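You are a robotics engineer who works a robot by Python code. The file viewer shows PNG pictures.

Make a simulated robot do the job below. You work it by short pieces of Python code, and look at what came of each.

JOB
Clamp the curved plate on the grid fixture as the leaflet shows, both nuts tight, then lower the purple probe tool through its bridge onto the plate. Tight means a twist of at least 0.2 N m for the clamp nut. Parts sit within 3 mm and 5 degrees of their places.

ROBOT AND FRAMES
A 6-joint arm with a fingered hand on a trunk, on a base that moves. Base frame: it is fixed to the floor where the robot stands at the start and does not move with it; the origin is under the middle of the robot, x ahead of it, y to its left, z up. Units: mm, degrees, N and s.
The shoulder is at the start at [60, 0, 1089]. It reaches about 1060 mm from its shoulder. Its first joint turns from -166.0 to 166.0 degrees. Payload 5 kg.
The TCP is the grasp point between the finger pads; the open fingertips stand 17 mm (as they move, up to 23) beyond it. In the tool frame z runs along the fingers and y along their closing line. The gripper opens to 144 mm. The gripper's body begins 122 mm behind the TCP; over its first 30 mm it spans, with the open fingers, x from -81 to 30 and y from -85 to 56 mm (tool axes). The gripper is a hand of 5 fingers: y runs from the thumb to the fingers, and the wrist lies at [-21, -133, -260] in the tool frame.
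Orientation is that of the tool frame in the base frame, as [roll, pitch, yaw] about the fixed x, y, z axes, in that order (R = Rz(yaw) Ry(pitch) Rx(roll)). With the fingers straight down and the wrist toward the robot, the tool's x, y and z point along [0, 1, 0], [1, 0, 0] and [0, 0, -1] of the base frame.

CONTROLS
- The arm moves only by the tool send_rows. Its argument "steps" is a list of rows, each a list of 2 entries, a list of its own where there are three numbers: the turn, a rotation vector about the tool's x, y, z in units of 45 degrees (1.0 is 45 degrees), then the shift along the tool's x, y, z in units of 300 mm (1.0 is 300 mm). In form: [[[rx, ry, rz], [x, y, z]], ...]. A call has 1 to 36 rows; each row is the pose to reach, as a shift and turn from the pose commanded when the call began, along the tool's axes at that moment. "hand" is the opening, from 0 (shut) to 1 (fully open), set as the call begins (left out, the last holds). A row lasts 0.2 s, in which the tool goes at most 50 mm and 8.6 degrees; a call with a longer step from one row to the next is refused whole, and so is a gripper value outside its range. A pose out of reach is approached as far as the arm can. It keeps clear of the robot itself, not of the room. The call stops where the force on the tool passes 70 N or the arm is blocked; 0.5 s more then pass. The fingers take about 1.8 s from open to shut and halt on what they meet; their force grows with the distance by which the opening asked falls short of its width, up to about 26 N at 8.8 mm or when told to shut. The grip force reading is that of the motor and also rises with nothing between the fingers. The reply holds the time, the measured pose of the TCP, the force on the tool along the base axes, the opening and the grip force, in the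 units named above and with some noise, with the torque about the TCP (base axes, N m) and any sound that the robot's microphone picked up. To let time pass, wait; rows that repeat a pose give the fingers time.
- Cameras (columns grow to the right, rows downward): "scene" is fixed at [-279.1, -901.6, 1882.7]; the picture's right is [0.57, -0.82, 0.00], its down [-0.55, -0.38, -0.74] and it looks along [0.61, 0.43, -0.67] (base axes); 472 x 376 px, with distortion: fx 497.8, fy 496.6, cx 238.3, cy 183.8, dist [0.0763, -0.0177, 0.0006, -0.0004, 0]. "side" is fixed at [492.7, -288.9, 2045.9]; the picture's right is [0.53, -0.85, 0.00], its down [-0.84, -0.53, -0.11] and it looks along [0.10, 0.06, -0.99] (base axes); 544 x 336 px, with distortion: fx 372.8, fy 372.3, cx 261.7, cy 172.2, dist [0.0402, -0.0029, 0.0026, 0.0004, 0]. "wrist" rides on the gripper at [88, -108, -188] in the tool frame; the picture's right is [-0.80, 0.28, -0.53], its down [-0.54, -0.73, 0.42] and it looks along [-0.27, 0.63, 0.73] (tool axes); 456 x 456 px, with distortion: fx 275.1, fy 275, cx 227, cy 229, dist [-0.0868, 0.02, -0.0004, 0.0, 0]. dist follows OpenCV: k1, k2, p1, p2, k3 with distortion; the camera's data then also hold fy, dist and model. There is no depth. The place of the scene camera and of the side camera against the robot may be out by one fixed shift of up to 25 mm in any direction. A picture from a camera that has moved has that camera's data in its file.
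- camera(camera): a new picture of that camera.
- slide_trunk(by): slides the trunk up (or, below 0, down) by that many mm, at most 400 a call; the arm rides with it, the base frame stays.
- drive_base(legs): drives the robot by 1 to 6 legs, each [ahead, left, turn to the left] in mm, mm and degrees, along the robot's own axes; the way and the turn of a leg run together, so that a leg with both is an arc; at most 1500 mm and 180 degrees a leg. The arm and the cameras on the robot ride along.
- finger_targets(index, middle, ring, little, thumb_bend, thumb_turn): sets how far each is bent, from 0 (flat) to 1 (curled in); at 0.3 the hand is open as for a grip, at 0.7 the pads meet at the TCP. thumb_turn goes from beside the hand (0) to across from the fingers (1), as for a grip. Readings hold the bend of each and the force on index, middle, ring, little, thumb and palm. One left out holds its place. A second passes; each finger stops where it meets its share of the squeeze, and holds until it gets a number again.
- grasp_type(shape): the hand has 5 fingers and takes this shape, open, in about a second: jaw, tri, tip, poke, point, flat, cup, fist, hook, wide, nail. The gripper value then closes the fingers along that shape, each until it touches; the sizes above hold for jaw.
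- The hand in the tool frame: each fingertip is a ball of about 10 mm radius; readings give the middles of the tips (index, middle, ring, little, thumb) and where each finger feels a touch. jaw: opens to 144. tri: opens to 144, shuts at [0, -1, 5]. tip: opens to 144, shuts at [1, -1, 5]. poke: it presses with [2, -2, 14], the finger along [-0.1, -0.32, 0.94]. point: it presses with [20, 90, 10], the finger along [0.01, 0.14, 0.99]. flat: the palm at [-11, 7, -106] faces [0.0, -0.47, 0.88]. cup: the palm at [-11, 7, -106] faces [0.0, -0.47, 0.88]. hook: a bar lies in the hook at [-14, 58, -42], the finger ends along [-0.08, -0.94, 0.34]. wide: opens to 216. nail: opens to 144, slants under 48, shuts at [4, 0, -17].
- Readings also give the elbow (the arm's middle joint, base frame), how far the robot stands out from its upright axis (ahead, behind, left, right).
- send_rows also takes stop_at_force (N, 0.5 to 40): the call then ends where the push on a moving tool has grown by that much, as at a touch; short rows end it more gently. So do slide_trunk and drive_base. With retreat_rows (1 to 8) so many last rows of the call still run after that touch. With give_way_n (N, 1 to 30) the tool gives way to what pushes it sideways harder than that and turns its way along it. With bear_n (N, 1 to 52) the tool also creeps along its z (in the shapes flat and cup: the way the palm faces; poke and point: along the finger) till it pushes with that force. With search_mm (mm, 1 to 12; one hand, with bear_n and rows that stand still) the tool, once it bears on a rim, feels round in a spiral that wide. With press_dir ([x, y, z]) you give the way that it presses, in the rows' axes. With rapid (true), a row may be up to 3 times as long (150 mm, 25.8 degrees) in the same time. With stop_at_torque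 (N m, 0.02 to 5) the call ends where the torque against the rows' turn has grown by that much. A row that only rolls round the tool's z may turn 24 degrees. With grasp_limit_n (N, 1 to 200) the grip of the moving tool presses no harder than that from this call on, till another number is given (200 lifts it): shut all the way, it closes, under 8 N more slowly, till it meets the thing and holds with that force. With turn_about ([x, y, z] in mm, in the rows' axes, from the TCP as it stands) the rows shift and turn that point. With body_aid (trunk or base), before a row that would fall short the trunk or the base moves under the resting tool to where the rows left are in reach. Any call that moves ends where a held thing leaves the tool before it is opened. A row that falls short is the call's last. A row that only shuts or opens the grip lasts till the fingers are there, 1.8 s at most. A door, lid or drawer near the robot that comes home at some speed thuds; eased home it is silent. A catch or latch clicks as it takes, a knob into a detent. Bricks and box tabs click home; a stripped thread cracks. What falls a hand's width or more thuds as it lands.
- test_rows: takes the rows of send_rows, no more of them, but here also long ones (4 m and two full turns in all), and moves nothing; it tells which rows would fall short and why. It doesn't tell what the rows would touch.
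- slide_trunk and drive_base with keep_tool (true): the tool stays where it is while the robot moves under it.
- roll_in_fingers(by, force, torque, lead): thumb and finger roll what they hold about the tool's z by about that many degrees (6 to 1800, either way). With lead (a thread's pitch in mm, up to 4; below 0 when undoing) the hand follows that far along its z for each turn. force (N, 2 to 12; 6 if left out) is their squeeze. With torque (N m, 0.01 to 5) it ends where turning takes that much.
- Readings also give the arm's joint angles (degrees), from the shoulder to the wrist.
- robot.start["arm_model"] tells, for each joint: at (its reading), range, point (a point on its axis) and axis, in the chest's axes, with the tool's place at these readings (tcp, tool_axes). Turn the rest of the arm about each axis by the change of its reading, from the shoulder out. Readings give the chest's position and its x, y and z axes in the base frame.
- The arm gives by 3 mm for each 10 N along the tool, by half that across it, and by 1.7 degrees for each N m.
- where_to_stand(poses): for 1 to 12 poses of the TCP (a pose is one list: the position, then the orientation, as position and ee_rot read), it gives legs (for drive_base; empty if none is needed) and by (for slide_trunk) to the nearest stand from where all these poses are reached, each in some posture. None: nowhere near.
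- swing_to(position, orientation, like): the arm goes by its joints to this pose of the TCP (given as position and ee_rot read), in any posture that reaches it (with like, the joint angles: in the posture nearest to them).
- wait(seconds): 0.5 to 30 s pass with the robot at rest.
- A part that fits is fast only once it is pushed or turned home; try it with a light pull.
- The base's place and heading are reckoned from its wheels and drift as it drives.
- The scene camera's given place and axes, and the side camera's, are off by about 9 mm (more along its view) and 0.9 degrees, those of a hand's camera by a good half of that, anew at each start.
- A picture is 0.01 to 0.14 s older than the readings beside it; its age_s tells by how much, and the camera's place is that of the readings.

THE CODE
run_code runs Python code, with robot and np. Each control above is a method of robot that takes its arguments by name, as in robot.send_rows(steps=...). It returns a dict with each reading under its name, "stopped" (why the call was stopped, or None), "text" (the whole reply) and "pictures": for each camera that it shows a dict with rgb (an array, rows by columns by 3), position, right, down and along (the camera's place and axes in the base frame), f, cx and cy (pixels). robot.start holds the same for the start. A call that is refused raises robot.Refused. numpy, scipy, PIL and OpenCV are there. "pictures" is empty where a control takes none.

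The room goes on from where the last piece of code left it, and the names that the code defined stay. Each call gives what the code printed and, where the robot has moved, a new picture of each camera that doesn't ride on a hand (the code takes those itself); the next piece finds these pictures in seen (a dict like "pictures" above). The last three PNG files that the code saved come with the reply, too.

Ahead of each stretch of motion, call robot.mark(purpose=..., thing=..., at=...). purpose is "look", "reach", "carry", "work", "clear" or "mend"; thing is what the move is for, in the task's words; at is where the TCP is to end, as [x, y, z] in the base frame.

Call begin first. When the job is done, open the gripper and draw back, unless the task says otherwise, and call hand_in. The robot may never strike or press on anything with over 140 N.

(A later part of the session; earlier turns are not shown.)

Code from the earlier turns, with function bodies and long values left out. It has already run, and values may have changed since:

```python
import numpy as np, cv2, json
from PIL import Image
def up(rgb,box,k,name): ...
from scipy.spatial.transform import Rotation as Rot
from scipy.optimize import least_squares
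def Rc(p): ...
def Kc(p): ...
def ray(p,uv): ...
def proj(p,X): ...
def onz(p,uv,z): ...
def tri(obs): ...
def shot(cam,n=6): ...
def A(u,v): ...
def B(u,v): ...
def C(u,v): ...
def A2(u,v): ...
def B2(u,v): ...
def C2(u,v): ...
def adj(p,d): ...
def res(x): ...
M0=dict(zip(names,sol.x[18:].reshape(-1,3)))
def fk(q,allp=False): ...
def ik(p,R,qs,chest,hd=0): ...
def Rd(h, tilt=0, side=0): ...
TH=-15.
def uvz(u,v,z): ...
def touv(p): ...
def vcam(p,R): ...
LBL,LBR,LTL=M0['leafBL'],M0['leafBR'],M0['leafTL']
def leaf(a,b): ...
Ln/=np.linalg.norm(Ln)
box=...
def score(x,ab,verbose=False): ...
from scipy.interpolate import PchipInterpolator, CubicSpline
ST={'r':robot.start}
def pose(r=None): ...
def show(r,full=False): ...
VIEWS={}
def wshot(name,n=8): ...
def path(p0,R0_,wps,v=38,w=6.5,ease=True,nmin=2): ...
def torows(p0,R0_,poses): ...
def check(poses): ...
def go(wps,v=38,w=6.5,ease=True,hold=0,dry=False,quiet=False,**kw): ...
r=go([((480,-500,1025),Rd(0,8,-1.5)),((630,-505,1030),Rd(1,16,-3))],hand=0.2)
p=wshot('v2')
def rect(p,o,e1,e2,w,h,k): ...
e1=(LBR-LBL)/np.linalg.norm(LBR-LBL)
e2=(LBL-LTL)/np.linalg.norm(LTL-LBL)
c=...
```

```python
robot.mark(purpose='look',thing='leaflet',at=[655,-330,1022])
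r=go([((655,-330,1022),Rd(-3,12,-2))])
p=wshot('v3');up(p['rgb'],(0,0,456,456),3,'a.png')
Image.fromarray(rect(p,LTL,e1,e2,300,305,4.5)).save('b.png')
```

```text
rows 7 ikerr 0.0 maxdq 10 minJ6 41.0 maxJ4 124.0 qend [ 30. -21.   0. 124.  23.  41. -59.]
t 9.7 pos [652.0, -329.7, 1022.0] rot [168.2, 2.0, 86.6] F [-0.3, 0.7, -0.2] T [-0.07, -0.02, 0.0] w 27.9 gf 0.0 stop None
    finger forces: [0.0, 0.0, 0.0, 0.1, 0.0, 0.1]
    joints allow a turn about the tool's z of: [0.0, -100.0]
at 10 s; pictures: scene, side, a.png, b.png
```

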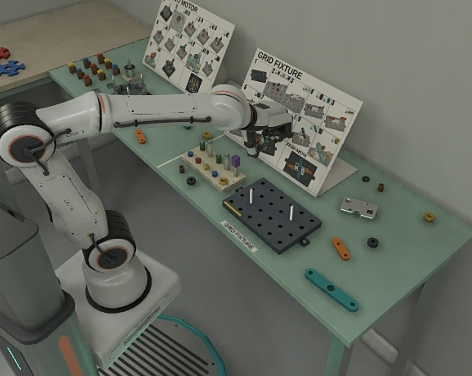

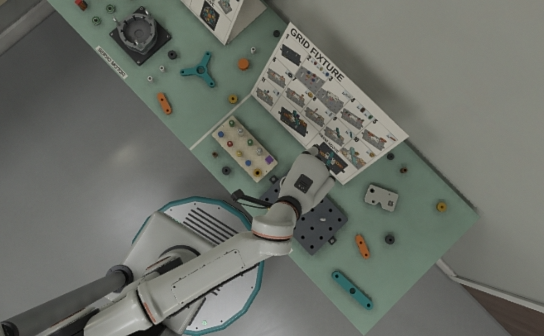

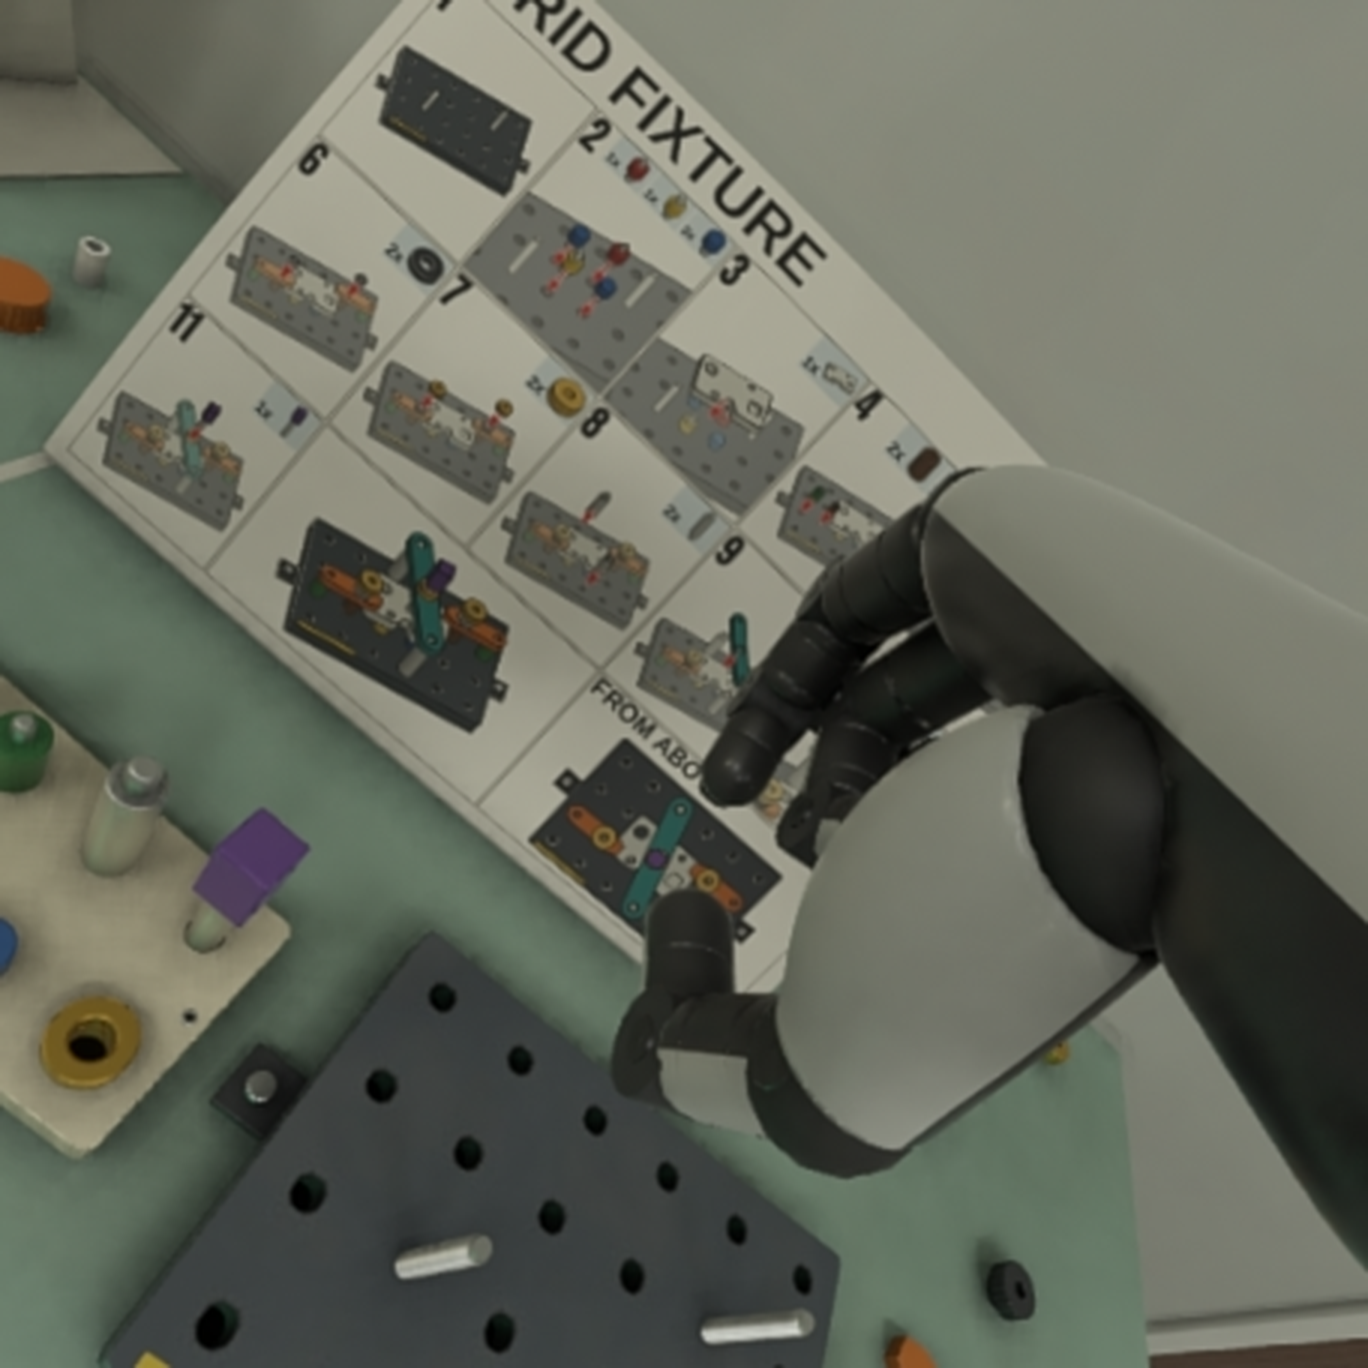

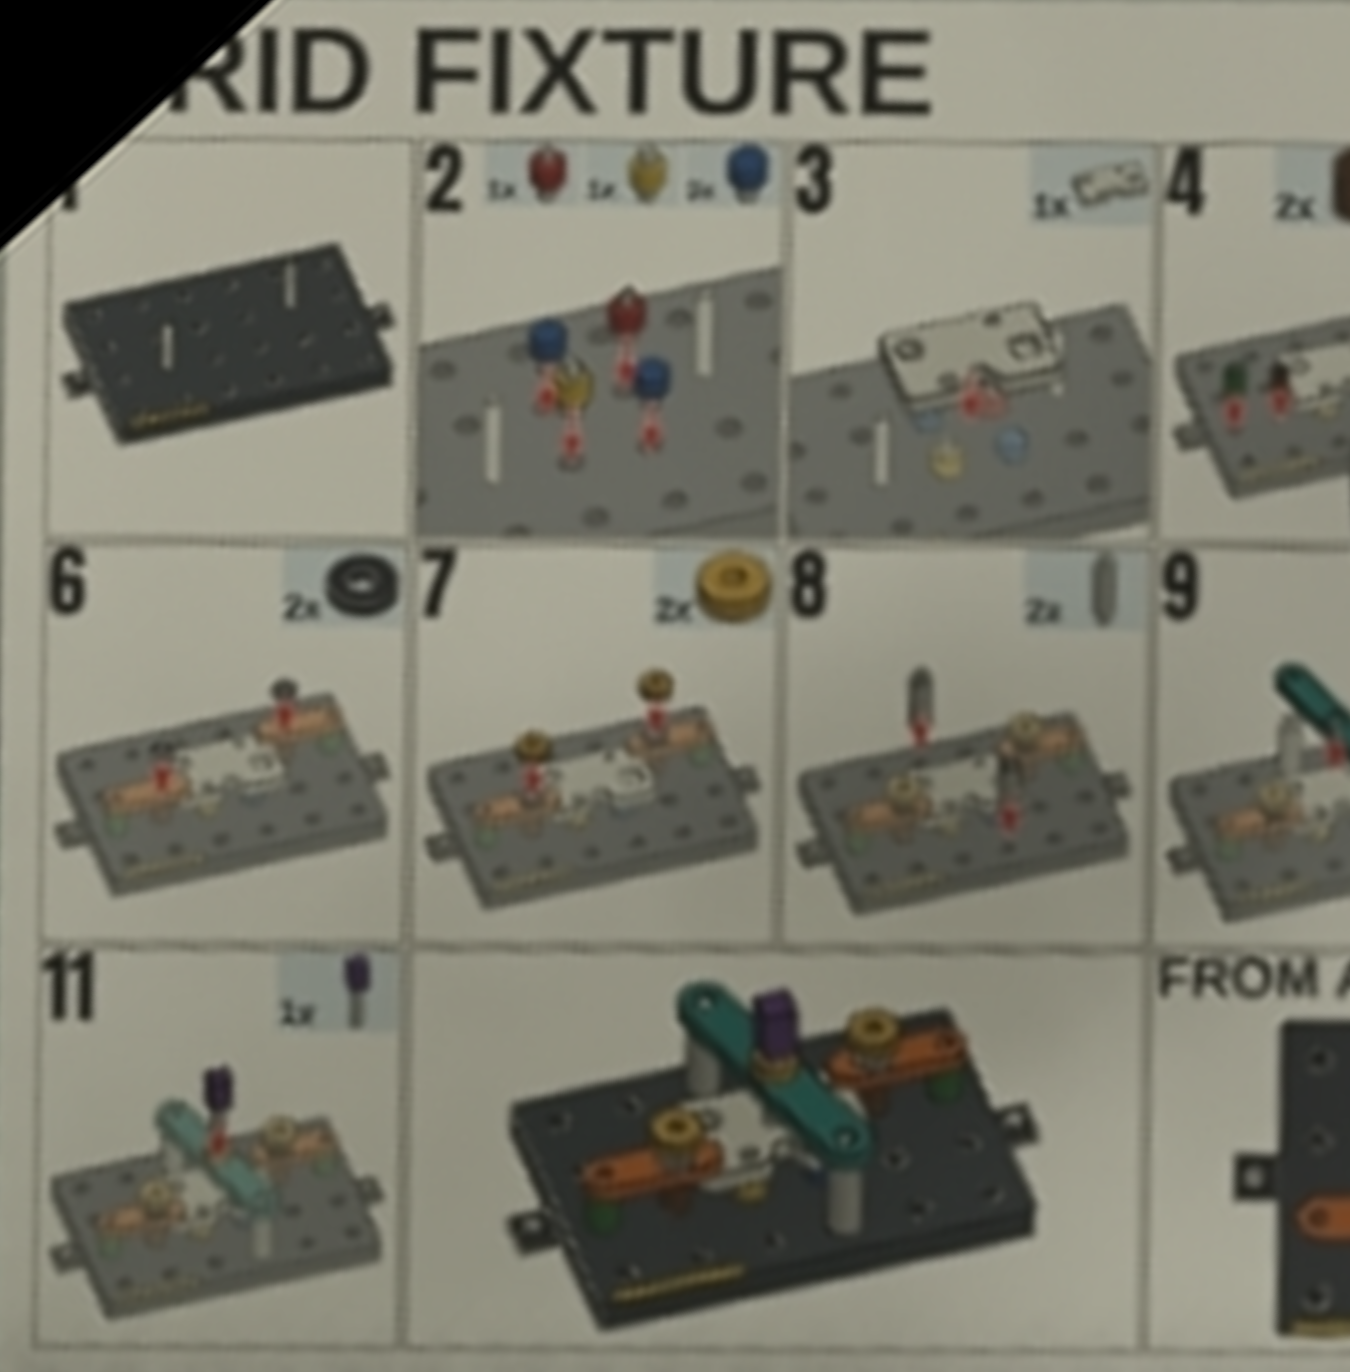

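```python
def D3(u,v): return ((u+.5)/3-.5,(v+.5)/3-.5)
tc=vcam(np.zeros(3),np.eye(3))
print(ST['r']['fingertips'],proj(tc,ST['r']['fingertips'])*3+1)
def onx(uv,x):
    d=ray(tc,uv);return tc['position']+d*(x-tc['position'][0])/d[0]
for n,uv,x in[('itip',(738,768),4),('idip',(790,690),6),('ipip',(858,590),9),('imcp',(950,530),12),('ttip',(690,930),2),('tip',(665,1040),4),('tmcp',(800,1050),6),('mid_dip',(830,790),-12),('mid_pip',(870,700),-12)]:
    print(n,onx(D3(*uv),x).round())
up(seen['scene']['rgb'],(200,80,310,180),10,'a.png')
def gridpt(g,c,r,dz=0):
    a=np.radians(g[3]);u=np.array([np.cos(a),np.sin(a),0]);v=np.array([-u[1],u[0],0])
    return np.array([g[0],g[1],g[2]+dz])+u*(r-1.5)*40+v*(2.5-c)*40
G=np.array([579,-400,874.3,-15.])
def blob(p,uv,rad,dark=True):
    g=p['rgb'].astype(float).mean(2);u,v=uv
    for it in range(3):
        x0,y0=int(round(u))-rad,int(round(v))-rad
        if x0<0 or y0<0 or x0+2*rad+1>g.shape[1] or y0+2*rad+1>g.shape[0]: return None
        w=g[y0:y0+2*rad+1,x0:x0+2*rad+1];yy,xx=np.mgrid[:2*rad+1,:2*rad+1]
        rr=np.hypot(xx-rad,yy-rad);ring=w[(rr>rad-1.5)&(rr<=rad+.5)];bg=np.median(ring);mn=w[rr<rad].min()
        if bg-mn<15: return None
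        m=np.clip(((bg-w)/(bg-mn)-.15)/.3,0,1)*(rr<=rad)
        u=x0+(m*xx).sum()/m.sum();v=y0+(m*yy).sum()/m.sum()
    if ring.std()>6: return None
    return np.array([u,v]),m.sum()
def holes(p,G,skip=((1,1),(4,2))):
    o={}
    for c in range(6):
        for r in range(4):
            if (c,r) in skip: continue
            X=gridpt(G,c,r);d=(X-p['position'])@p['along']
            if d<50: continue
            uv=proj(p,X)[0]
            if not(0<uv[0]<456 and 0<uv[1]<456): continue
            b=blob(p,uv,int(275*9.5/d)+2)
            if b is not None and np.linalg.norm(b[0]-uv)<12: o[(c,r)]=b[0]
    return o
def mark(p,ptsl,k=3,box=(0,0,456,456),name='a.png'):
    x0,y0,x1,y1=box
    im=np.array(Image.fromarray(p['rgb'][y0:y1,x0:x1]).resize(((x1-x0)*k,(y1-y0)*k),Image.LANCZOS))
    cols=[(255,0,0),(0,255,255),(255,255,0),(255,0,255),(0,255,0)]
    for i,pts in enumerate(ptsl):
        for u,v in np.array(pts).reshape(-1,2):
            if abs(u)<3000 and abs(v)<3000: cv2.circle(im,(int(round((u-x0+.5)*k-.5)),int(round((v-y0+.5)*k-.5))),2 if len(pts)<40 else 1,cols[i%5],-1)
    Image.fromarray(im).save(name)
OBS={}
for n,f in(('v1','b.png'),('v2','c.png'),('v3','c.png')):
    OBS[n]=holes(VIEWS[n],G);print(n,{k:(v-proj(VIEWS[n],gridpt(G,*k))[0]).round(1).tolist() for k,v in OBS[n].items()})
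    mark(VIEWS[n],[list(OBS[n].values())],name=f)
```

```text
[[3.8, 24.4, -15.2], [-12.3, -5.5, -67.4], [-34.8, -10.1, -78.9], [-52.1, -11.1, -88.2], [2.2, -24.6, -18.0]] [[ 728.90056544  772.12414605]
 [ 890.59966709  834.1631461 ]
 [1001.87922403  887.08296216]
 [1091.37355471  917.41292242]
 [ 690.37364164  930.78221226]]
itip [  4.  23. -20.]
idip [  6.  40. -40.]
ipip [  9.  58. -66.]
imcp [  12.   48. -101.]
ttip [  2. -24. -17.]
tip [  4. -53. -25.]
tmcp [  6. -61. -75.]
mid_dip [-12.  17. -42.]
mid_pip [-12.  43. -51.]
v1 {(0, 1): [0.9, -0.5], (0, 2): [1.1, -0.8], (1, 2): [1.2, -0.4], (2, 0): [1.1, 0.6], (2, 1): [1.4, 0.2], (2, 2): [1.4, 0.0], (3, 0): [1.4, 1.0], (3, 1): [1.5, 0.6], (3, 2): [1.7, 0.4], (3, 3): [1.8, 0.0], (4, 0): [1.6, 1.3], (4, 1): [1.7, 1.0], (5, 0): [1.8, 1.5], (5, 1): [1.9, 1.3], (5, 2): [1.9, 0.8]}
v2 {(1, 3): [0.2, 2.4], (2, 2): [0.4, 3.9], (2, 3): [0.8, 3.0], (3, 1): [0.5, 5.9], (3, 2): [1.0, 4.5], (3, 3): [1.4, 3.3], (4, 1): [1.2, 6.3], (4, 3): [1.7, 3.7], (5, 2): [2.1, 5.1], (5, 3): [2.0, 4.0]}
v3 {(0, 0): [1.4, 7.7], (0, 1): [1.7, 6.0], (0, 2): [1.9, 4.6], (0, 3): [2.0, 3.6], (1, 2): [2.3, 4.8], (1, 3): [2.4, 3.8], (2, 1): [2.7, 6.1], (2, 2): [2.7, 4.9], (2, 3): [2.6, 3.9], (3, 2): [3.0, 4.9], (3, 3): [2.9, 3.9], (4, 3): [3.0, 3.9], (5, 3): [3.1, 3.9]}
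at 10 s; pictures: a.png, b.png, c.png
```

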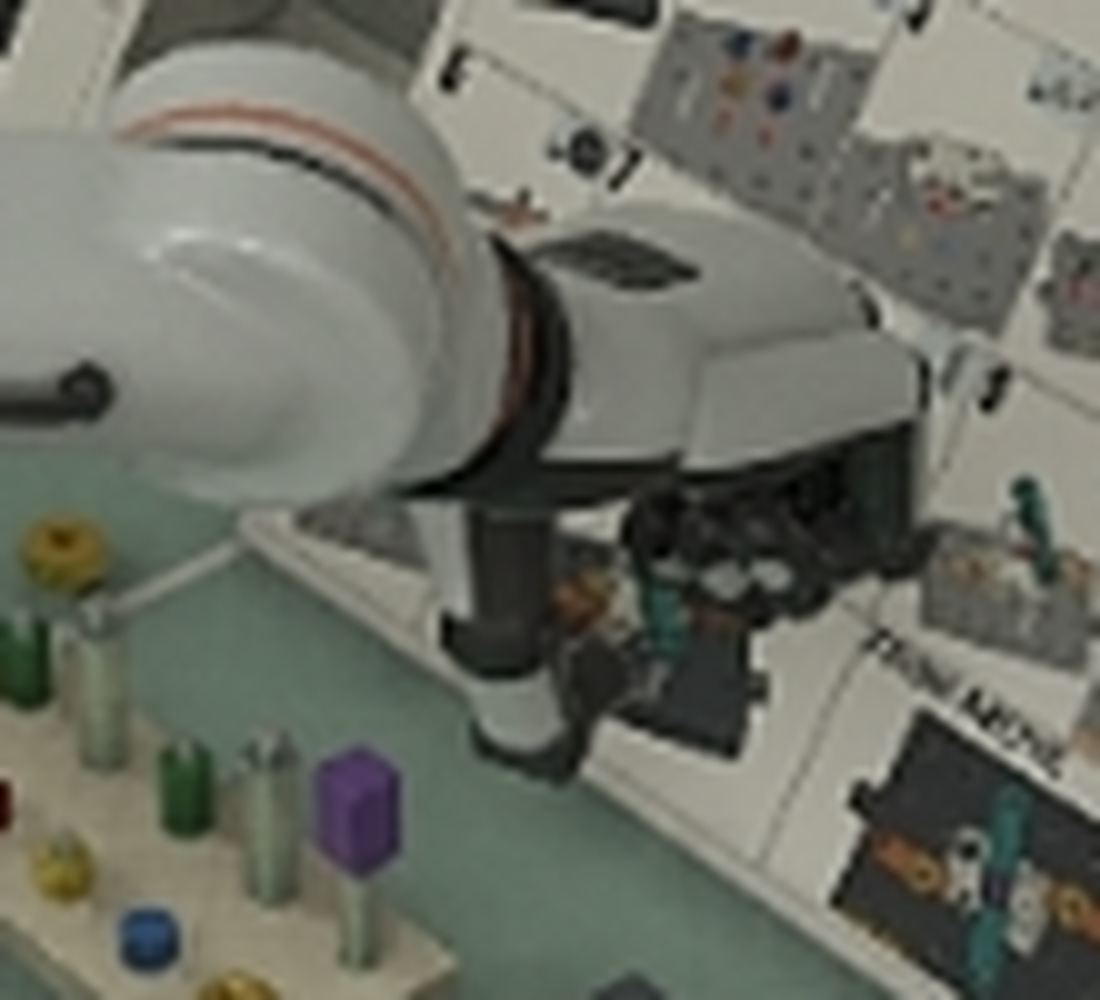

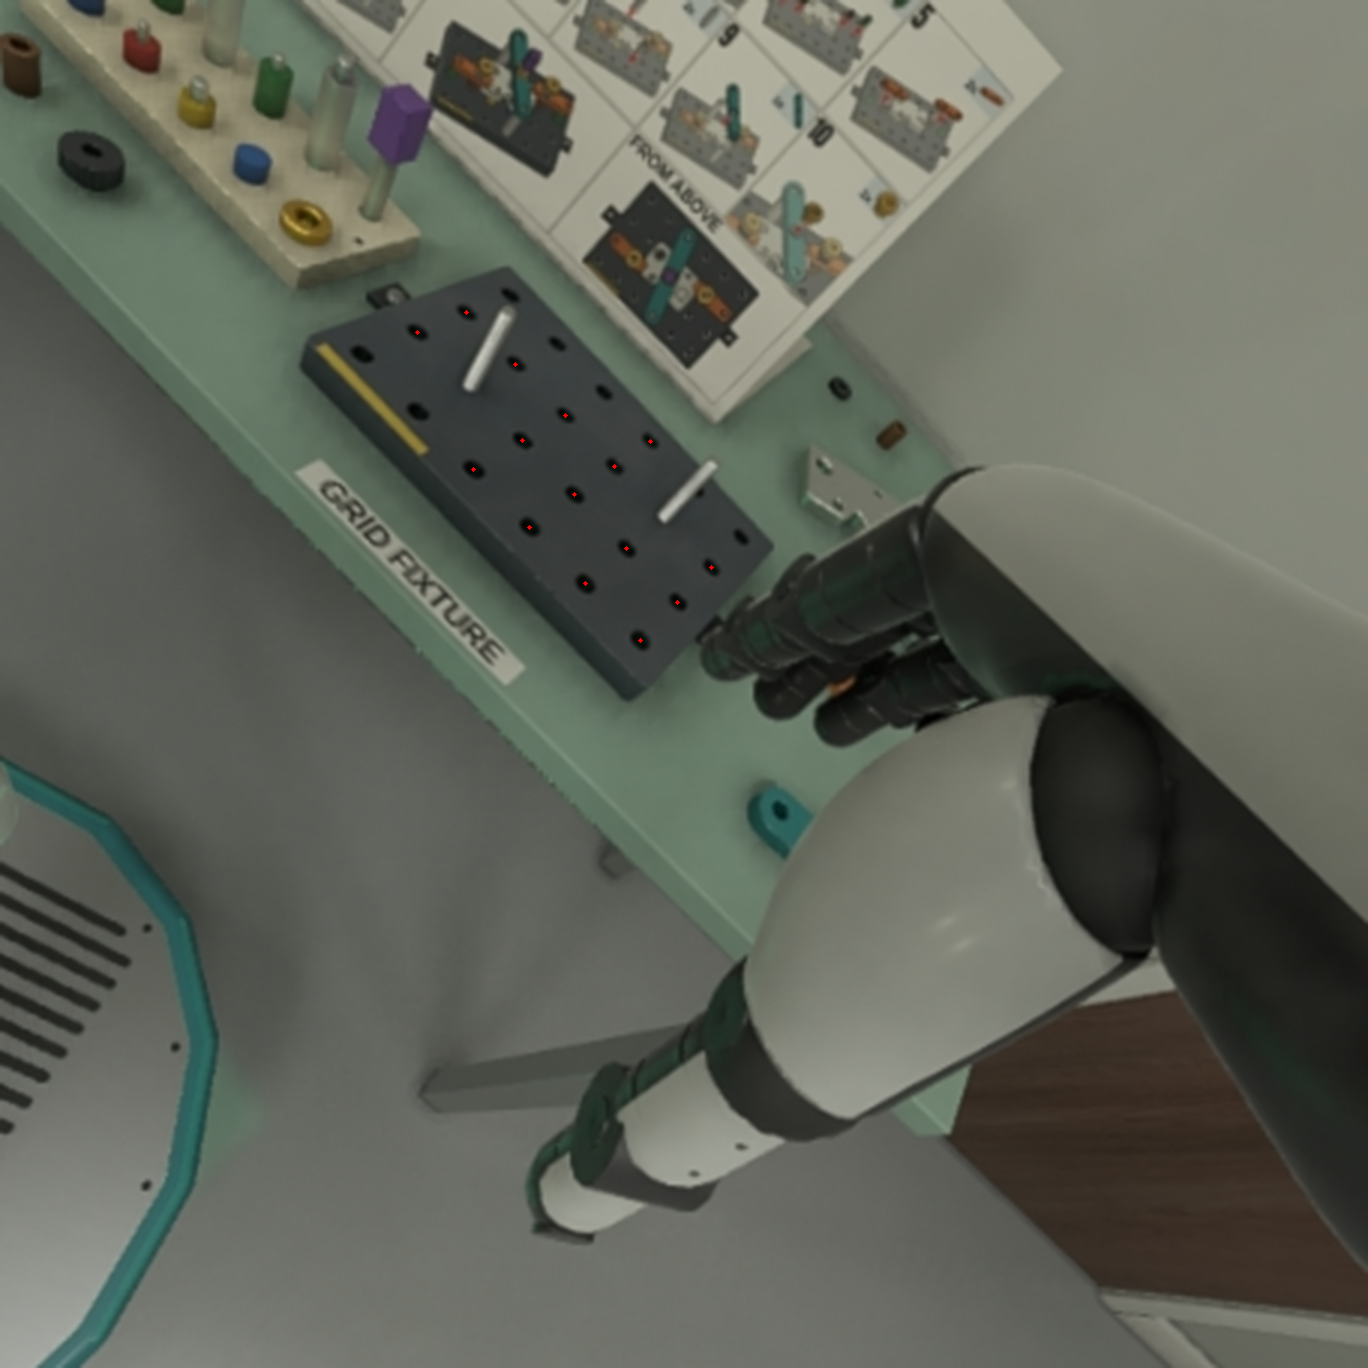

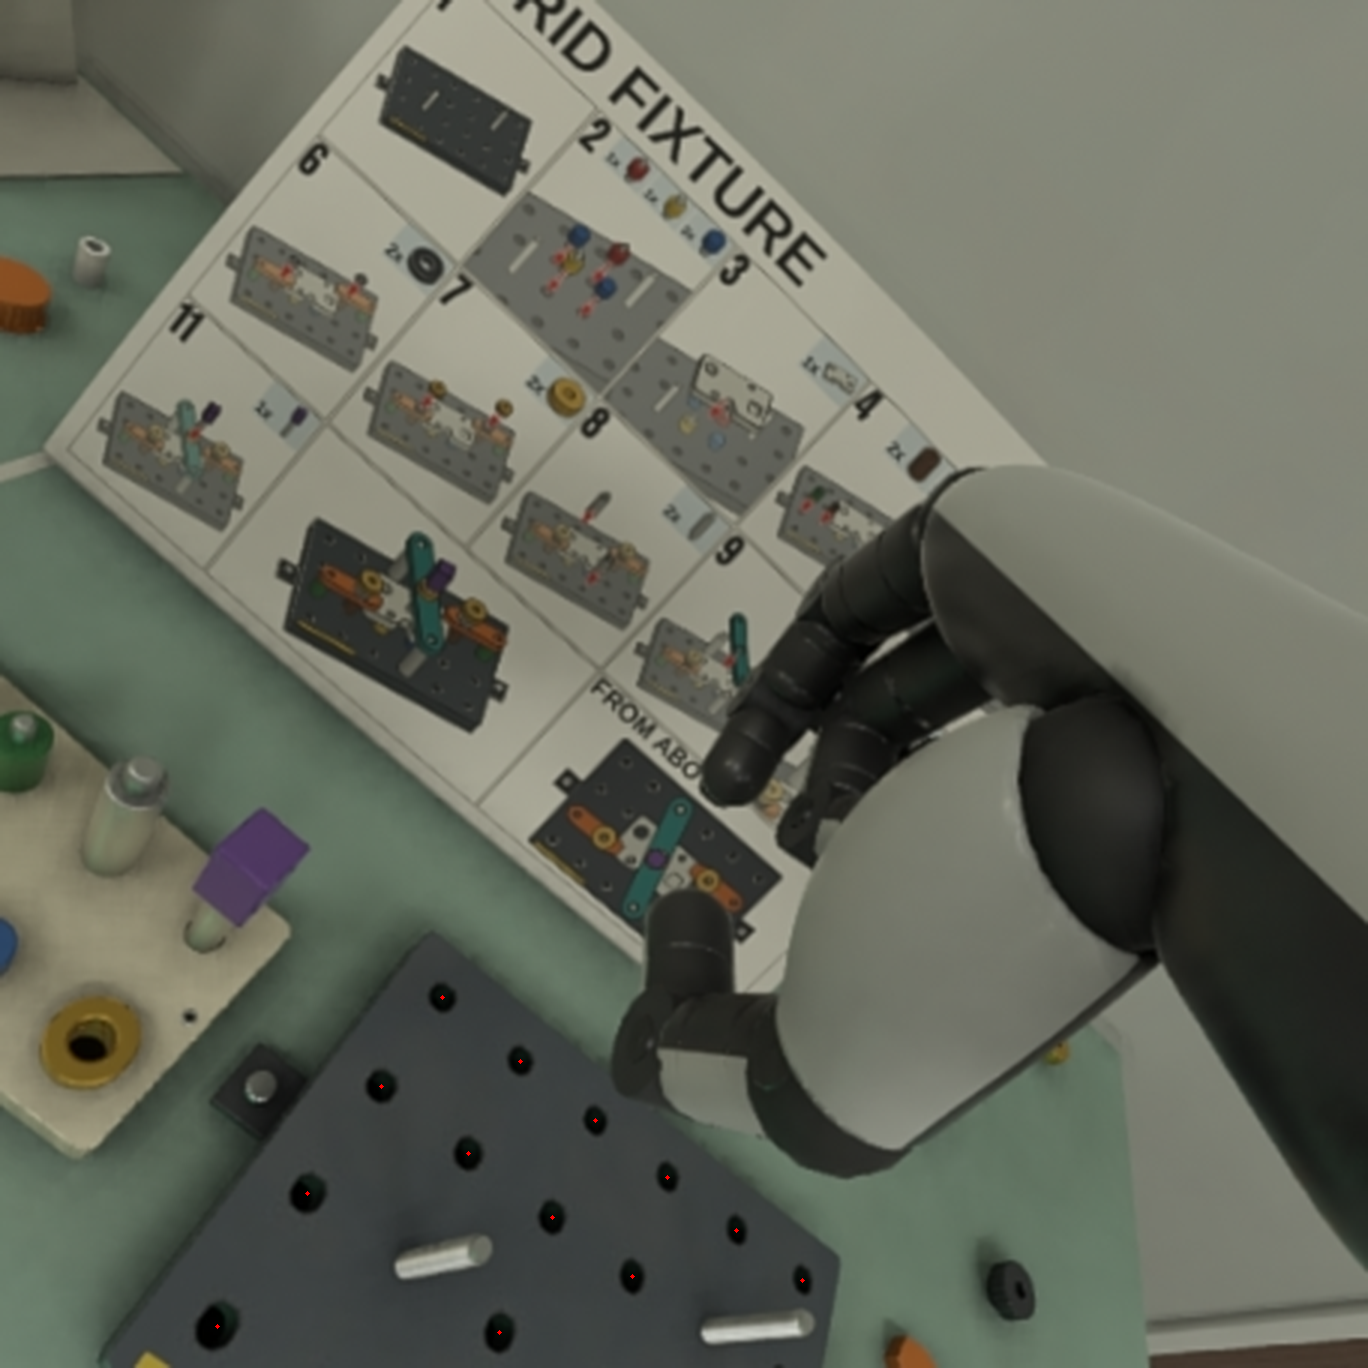

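```python
CAL={'d':np.zeros(6)}
def wc(p,d=None,e=None):
    # corrected wrist camera of a view; d mount error (tool axes), e pose error of this view (base axes)
    d=CAL['d'] if d is None else d
    if e is None: e=p.get('e',np.zeros(6))
    t,R=p['tcp']; Rm=Rot.from_rotvec(np.radians(d[3:])).as_matrix(); Re=Rot.from_rotvec(np.radians(e[3:])).as_matrix()
    cp=R.T@(p['position']-t)+d[:3]; M=(Rc(p)@R)@Rm.T
    R2=Re@R; q=dict(p); q['position']=t+e[:3]+R2@cp; q['right'],q['down'],q['along']=M@R2.T
    return q
EXTRA={}  # name -> {view:uv}
TIPOBS=[]
def calib(free_pitch=False,verbose=True):
    global G
    vs=[n for n in VIEWS if len(OBS.get(n,{}))>=3 or any(n in e for e in EXTRA.values())]
    en=list(EXTRA)
    E0=[tri([(wc(VIEWS[n]),uv) for n,uv in EXTRA[k].items()])[0] for k in en]
    def f(x):
        d=x[:6];g=x[6:10];sc=x[10];r=list(d[:3]/4)+list(d[3:]/.5)+[(sc-1)/(0.05 if free_pitch else 1e-5)]
        E=x[11+6*len(vs):].reshape(-1,3)
        for i,n in enumerate(vs):
            e=x[11+6*i:17+6*i];c=wc(VIEWS[n],d,e);r+=list(e[:3]/.3)+list(e[3:]/.06)
            o=OBS.get(n,{})
            if o:
                X=np.array([gridpt(g,*k) for k in o]);X=g[:3]+(X-g[:3])*sc
                r+=list(((proj(c,X)-np.array(list(o.values())))/.2).ravel())
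            for k,Xe in zip(en,E):
                if n in EXTRA[k]: r+=list((proj(c,Xe)[0]-EXTRA[k][n])/.4)
        for n,Xt,uv,sg in TIPOBS:
            t,R=VIEWS[n]['tcp'];r+=list((proj(wc(VIEWS[n],d,np.zeros(6)),t+R@Xt)[0]-uv)/sg)
        return np.array(r)
    s=least_squares(f,np.r_[CAL['d'],G,1,np.zeros(6*len(vs)),np.ravel(E0)],loss='soft_l1')
    sd=np.sqrt(np.diag(np.linalg.inv(s.jac.T@s.jac)))
    if verbose: print('d',s.x[:6].round(2),'+-',sd[:6].round(2),'G',s.x[6:10].round(2),'+-',sd[6:10].round(2),'sc',s.x[10].round(4),sd[10].round(4),'rms',np.sqrt(np.mean(s.fun**2)).round(2))
    if not free_pitch:
        CAL['d']=s.x[:6];G=s.x[6:10]
        for i,n in enumerate(vs):
            VIEWS[n]['e']=s.x[11+6*i:17+6*i]
            if verbose: print(n,VIEWS[n]['e'].round(2))
    return dict(zip(en,s.x[11+6*len(vs):].reshape(-1,3)))
calib(True);calib()
for n in ('v1','v2','v3'):
    t,R=VIEWS[n]['tcp'];print(R.T@(VIEWS[n]['position']-t))
c=wc(VIEWS['v3']);t,R=VIEWS['v3']['tcp']
print(proj(c,t+np.array(ST['r']['fingertips'])@R.T)*3+1)
up(VIEWS['v1']['rgb'],(0,0,150,100),9,'a.png')
up(VIEWS['v3']['rgb'],(190,220,290,340),10,'b.png')
```

```text
d [ 1.47  0.79 -0.87  0.39 -0.27  0.06] +- [4.05 2.63 2.51 0.14 0.09 0.08] G [ 572.64 -402.76  878.44  -14.94] +- [2.82 3.97 3.19 0.08] sc 1.0001 0.002 rms 0.31
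d [ 1.41  0.82 -0.96  0.39 -0.27  0.06] +- [3.9  2.58 1.97 0.14 0.09 0.08] G [ 572.64 -402.81  878.58  -14.93] +- [2.82 3.87 2.24 0.08] sc 1.0 0.0 rms 0.31
v1 [-0.02 -0.06  0.05 -0.02  0.    0.  ]
v2 [-0.1   0.13  0.11 -0.    0.01  0.03]
v3 [ 0.12 -0.06 -0.18  0.01 -0.01 -0.03]
[  86.98678174 -107.25255311 -186.95210524]
[  87.24834388 -108.13555746 -187.21430956]
[  88.67124337 -107.0889051  -187.86254817]
[[ 727.26259825  772.77428998]
 [ 887.1185136   837.19364945]
 [ 996.81079506  890.42796441]
 [1085.06307691  921.04759621]
 [ 688.03240508  930.75063099]]
at 10 s; pictures: a.png, b.png
```

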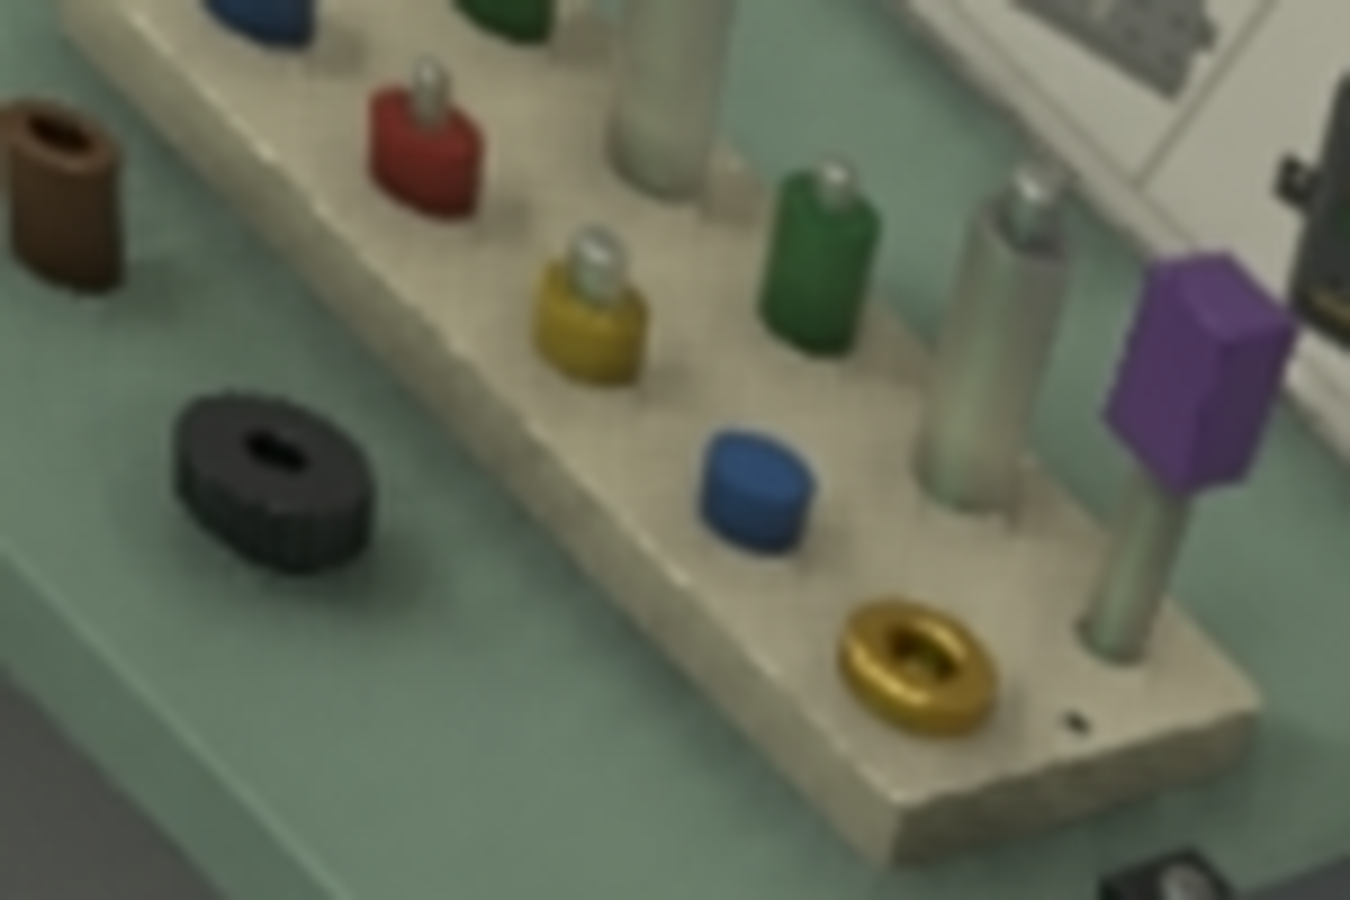

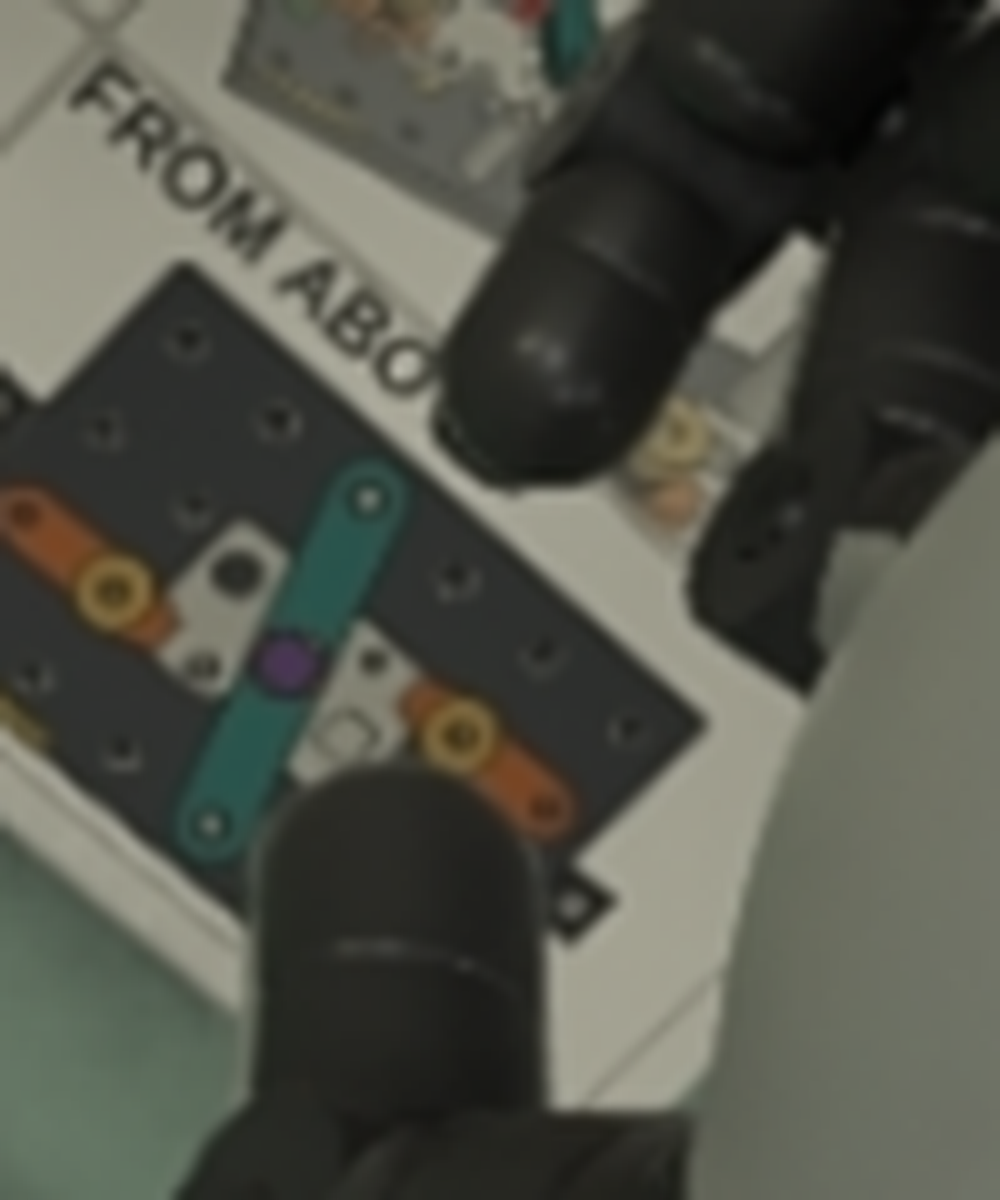

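```python
for i in range(3):
    c=robot.camera(camera='wrist');print(c['taken'],c['pictures']['wrist']['position'],c['pictures']['wrist']['along'])
print(c['text'])
def cr(u,v,box,k): return np.array([(u+.5)/k-.5+box[0],(v+.5)/k-.5+box[1]])
v1=wc(VIEWS['v1']);v3=wc(VIEWS['v3'])
a9=lambda u,v:cr(u,v,(0,0),9)
for n,a,b in[('rackdot',a9(1075,722),D3(190,1016)),('bush',a9(920,655),D3(92,1036)),('post2',a9(1038,180),D3(143,770)),('green2',a9(838,172),D3(24,722)),('probe',a9(1225,288),D3(271,845)),('rackcorner',a9(1260,705),D3(291,932))]:
    X,e=tri([(v1,a),(v3,b)]);print(n,X.round(1),touv(X).round(1),e)
print(touv(G[:3]))
```

```text
[ 514.6 -227.1 1180.8] [ 0.7451 -0.333  -0.5778]
 [ 514.6 -227.1 1180.8] [ 0.7451 -0.333  -0.5778]
 [ 514.6 -227.1 1180.8] [ 0.7451 -0.333  -0.5778]
taken
rackdot [ 615.4 -243.3  876. ] [657.4 -75.7 876. ] [array([0.1, 0. ]), array([-0.3,  0.1])]
bush [ 597.3 -221.1  881.7] [634.1 -58.9 881.7] [array([0., 0.]), array([-0.2,  0. ])]
post2 [ 652.5 -193.7  936.6] [680.4 -18.2 936.6] [array([-0.2, -0. ]), array([0.2, 0. ])]
green2 [ 664.9 -152.7  906. ] [681.8  24.6 906. ] [array([-0.1, -0. ]), array([0., 0.])]
probe [ 642.8 -234.5  948.4] [681.5 -60.1 948.4] [array([0.6, 0.1]), array([-1.2,  0.1])]
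rackcorner [ 656.6 -260.   874.1] [701.5 -81.2 874.1] [array([0.1, 0. ]), array([-0.2,  0. ])]
[ 657.37918347 -240.87112548  878.58081271]
at 10 s; pictures: none, as the robot has not moved
```

```python
def Rt(h,tilt=0,side=0): return Rd(TH+h,tilt,side)
tgt=uvz(634,109,945)
ps=go([(uvz(660,20,1000),Rt(-35,3)),(tgt,Rt(-65))],dry=True)
print(check(ps)[2].round())
```

```text
rows 14 ikerr 0.0 maxdq 26 minJ6 38.0 maxJ4 126.0 qend [-31.   5.   0. 105. -67. 104.  86.]
[[ 29. -22.   0. 125.  19.  40. -53.]
 [ 23. -24.   0. 126.   7.  38. -34.]
 [ 15. -25.   0. 126. -13.  39.  -8.]
 [  7. -25.   0. 126. -30.  44.  14.]
 [ -1. -24.   0. 125. -43.  51.  31.]
 [ -7. -22.   0. 124. -52.  59.  43.]
 [-13. -19.   0. 122. -58.  68.  52.]
 [-18. -16.   0. 119. -62.  76.  59.]
 [-22. -12.   0. 116. -65.  83.  65.]
 [-25.  -8.   0. 114. -67.  89.  70.]
 [-27.  -4.   0. 111. -67.  95.  76.]
 [-29.   1.   0. 108. -67. 100.  81.]
 [-31.   4.   0. 106. -67. 103.  85.]
 [-31.   5.   0. 105. -67. 104.  86.]]
at 10 s; pictures: none, as the robot has not moved
```

```python
robot.mark(purpose='reach',thing='blue rest pad',at=list(uvz(634,109,872)))
r=go([(uvz(660,20,1000),Rt(-35,3)),(tgt,Rt(-65))],w=5.5,hand=0.18)
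print(r['fingertips'])
p=wshot('v4');OBS['v4']=holes(wc(p),G);print(len(OBS['v4']))
mark(p,[list(OBS['v4'].values())],name='a.png')
```

```text
rows 16 ikerr 0.0 maxdq 23 minJ6 38.0 maxJ4 126.0 qend [-31.   5.   0. 105. -67. 104.  86.]
t 13.8 pos [640.9, -58.0, 944.6] rot [-180.0, 0.2, 10.2] F [0.0, -0.6, 0.6] T [0.03, 0.01, 0.03] w 26.7 gf 0.0 stop None
    finger forces: [0.0, 0.0, 0.1, 0.0, 0.0, 0.0]
    joints allow a turn about the tool's z of: [130.0, -90.0]
[[3.1, 23.7, -16.3], [-11.7, -6.3, -66.7], [-35.0, -10.2, -78.4], [-52.1, -11.1, -88.2], [2.4, -23.5, -17.4]]
5
at 14 s; pictures: scene, side, a.png
```

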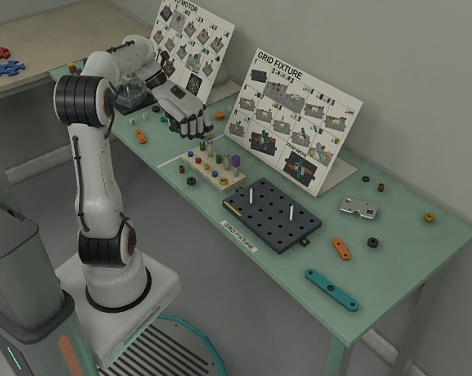

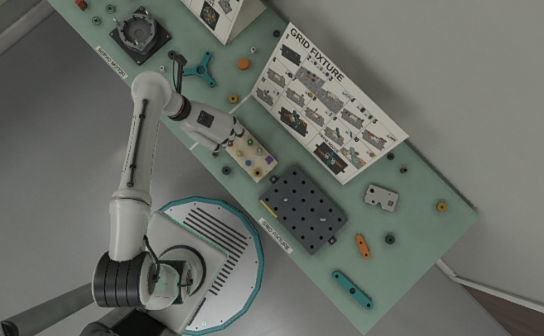

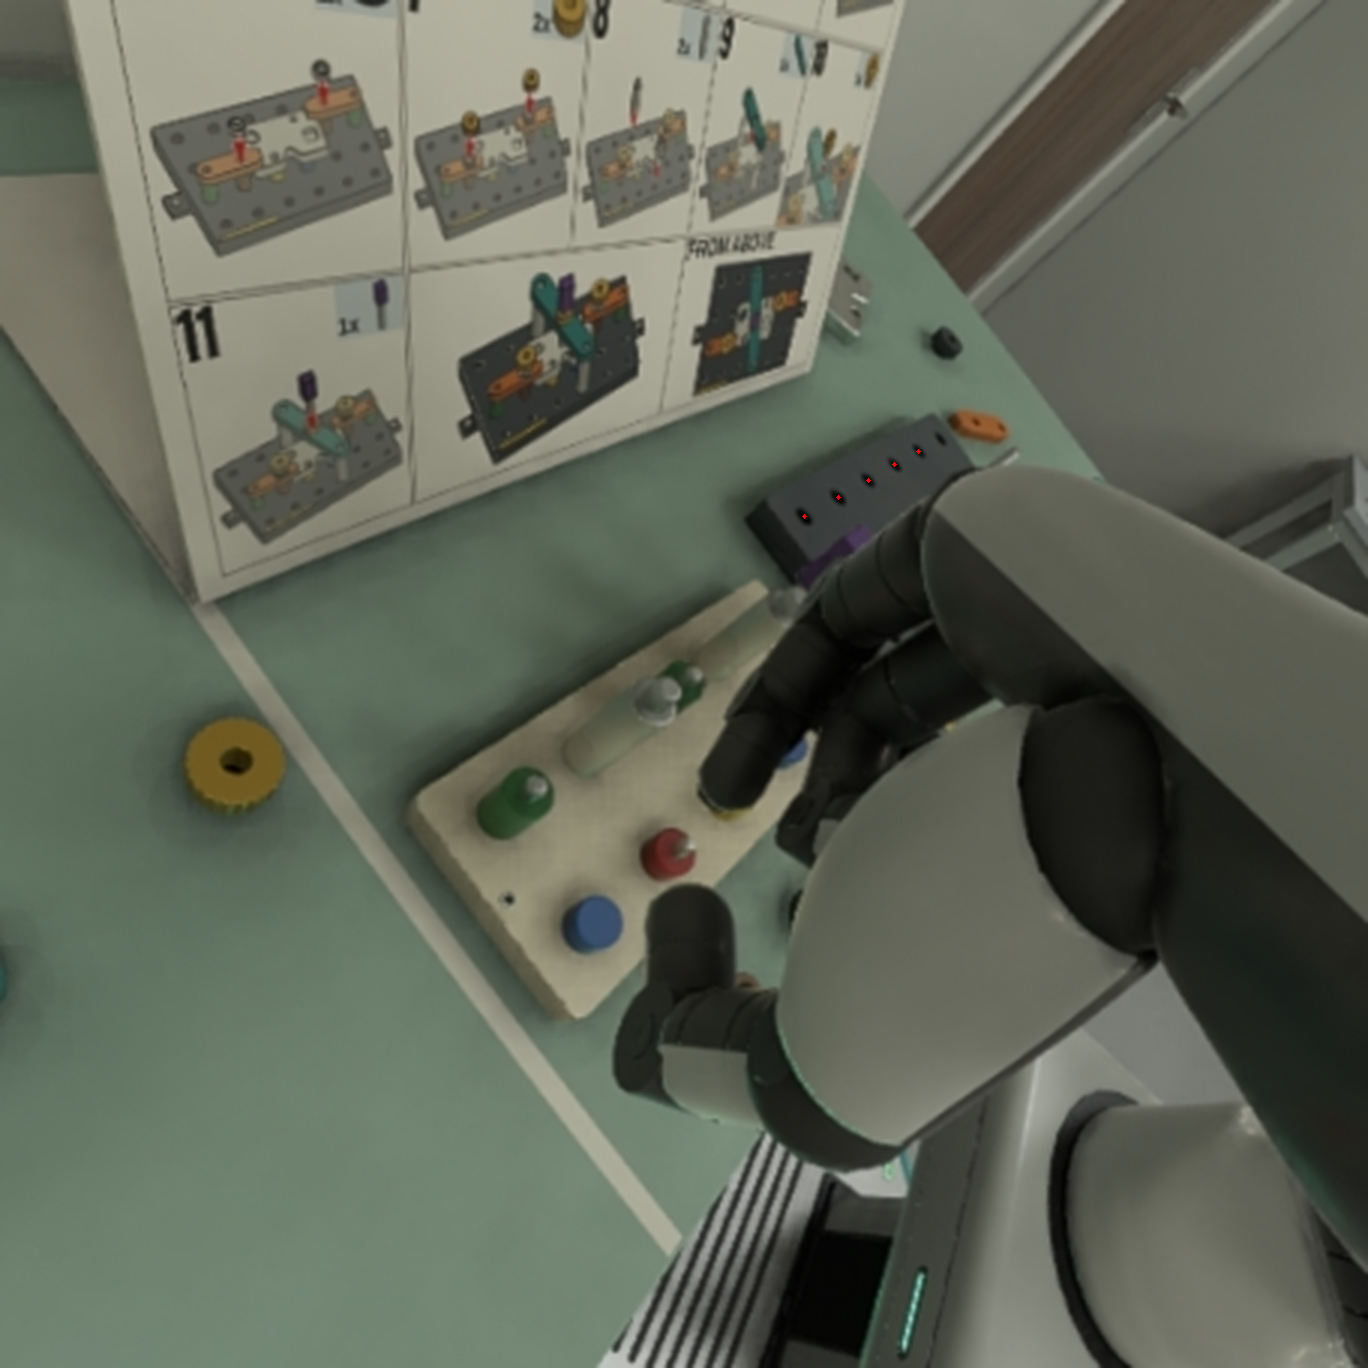

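```python
EXTRA['post2']={'v1':a9(1038,180),'v3':D3(143,770)}
EXTRA['green2']={'v1':a9(838,172),'v3':D3(24,722),'v4':D3(694,674)}
EXTRA['red']={'v1':a9(429,66),'v4':D3(689,850)}
E=calib();print({k:touv(v).round(1) for k,v in E.items()})
up(p['rgb'],(130,190,280,345),9,'a.png')
def circ(c,r,n=48,ax=None):
    a=np.arange(n)*2*np.pi/n
    if ax is None: e1_,e2_=np.array([1.,0,0]),np.array([0,1.,0])
    else:
        e1_=np.cross(ax,[0.3,1,0.1]);e1_/=np.linalg.norm(e1_);e2_=np.cross(ax,e1_)
    return np.array(c)+r*(np.cos(a)[:,None]*e1_+np.sin(a)[:,None]*e2_)
def hull(uv):
    from scipy.spatial import ConvexHull
    h=ConvexHull(uv);return h
def sdist(uv,pts):
    eq=hull(uv).equations;return (pts@eq[:,:2].T+eq[:,2]).max(1)
def contour(score,level,seed,k=4):
    s=cv2.resize(score.astype(np.float32),None,fx=k,fy=k,interpolation=cv2.INTER_CUBIC)
    n,lab=cv2.connectedComponents((s>level).astype(np.uint8))
    y,x=int((seed[1]+.5)*k),int((seed[0]+.5)*k)
    w=lab[max(0,y-4*k):y+4*k,max(0,x-4*k):x+4*k];l=np.bincount(w[w>0]).argmax()
    cs,_=cv2.findContours((lab==l).astype(np.uint8),cv2.RETR_EXTERNAL,cv2.CHAIN_APPROX_NONE)
    c=max(cs,key=len)[:,0,:].astype(float)
    return (c[::2]+.5)/k-.5
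def cscore(p,col):
    f=p['rgb'].astype(float);R_,G_,B_=f[...,0],f[...,1],f[...,2]
    return {'blue':B_-R_,'red':R_-G_,'yellow':(R_+G_)/2-B_,'green':G_-(R_+B_)/2,'orange':R_-G_,'teal':(G_+B_)/2-R_,'purple':B_-G_,'dark':-(R_+G_+B_)/3,'light':(R_+G_+B_)/3,'brown':R_-G_}[col]
def seg(p,col,seed,level=None,rad=14):
    s=cscore(p,col);u,v=int(round(seed[0])),int(round(seed[1]))
    if level is None:
        w=s[max(0,v-rad):v+rad,max(0,u-rad):u+rad];level=(np.percentile(w,92)+np.percentile(w,30))/2
    return contour(s,level,seed)
def cylpts(x,y,z0,z1,r): return np.r_[circ((x,y,z0),r),circ((x,y,z1),r)]
def fitcyl(obs,x0,free=(0,1,2,3,4)):
    x0=np.array(x0,float);free=list(free)
    def f(v):
        x=x0.copy();x[free]=v;return np.concatenate([sdist(proj(c,cylpts(*x)),pts)+0.12 for c,pts in obs])
    s=least_squares(f,x0[free],loss='cauchy',f_scale=.3,diff_step=None,x_scale=1.0)
    x=x0.copy();x[free]=s.x
    return x,np.median(np.abs(s.fun))
v1=wc(VIEWS['v1']);v3=wc(VIEWS['v3']);v4=wc(VIEWS['v4'])
RK={}
for n,col,vv,h,cams in[('blue1','blue',109,10,[v4]),('red','red',67,10,[v1,v4]),('green1','green',109,24,[v4]),('blue2','blue',-17,10,[v1]),('green2','green',25,24,[v1])]:
    X=uvz(681 if 'green' in n else 634,vv,876)
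    obs=[(c,seg(c,col,proj(c,X+[0,0,h/2])[0],rad=10 if c is v1 else 14)) for c in cams]
    x,e=fitcyl(obs,[X[0],X[1],875.5,875.5+h,8],(0,1,2,3,4) if len(cams)>1 else (0,1,3,4));RK[n]=x
    print(n,x.round(1),touv(x[:3]).round(1),round(e,2))
mark(v4,[proj(v4,cylpts(*RK[n])) for n in RK],9,(130,190,280,345),'b.png')
```

```text
d [ 3.29  0.38 -0.7   0.47 -0.26  0.08] +- [0.85 0.92 1.92 0.08 0.08 0.08] G [ 571.9  -400.88  877.96  -14.94] +- [0.81 0.66 2.   0.08] sc 1.0 0.0 rms 0.44
v1 [-0.02 -0.07  0.17 -0.01 -0.02  0.03]
v2 [-0.08  0.15  0.15  0.    0.01  0.03]
v3 [ 0.1  -0.06 -0.19  0.   -0.01 -0.02]
v4 [ 0.01  0.   -0.13  0.04  0.   -0.04]
{'post2': array([679.2, -16.4, 935.9]), 'green2': array([680.1,  25.9, 906. ]), 'red': array([630.5,  69.1, 895.2])}
blue1 [637.9 -58.6 875.5 883.6   8.8] [631.3 108.5 875.5] 0.13
red [627.5 -98.  877.  886.2   8.4] [631.4  67.7 877. ] 0.32
green1 [684.6 -71.1 875.5 896.    8.6] [679.7 108.6 875.5] 0.31
blue2 [ 606.9 -178.8  875.5  886.     8.1] [632.5 -15.7 875.5] 0.13
green2 [ 667.2 -148.5  875.5  896.9    7.4] [682.9  29.2 875.5] 0.41
at 14 s; pictures: a.png, b.png
```

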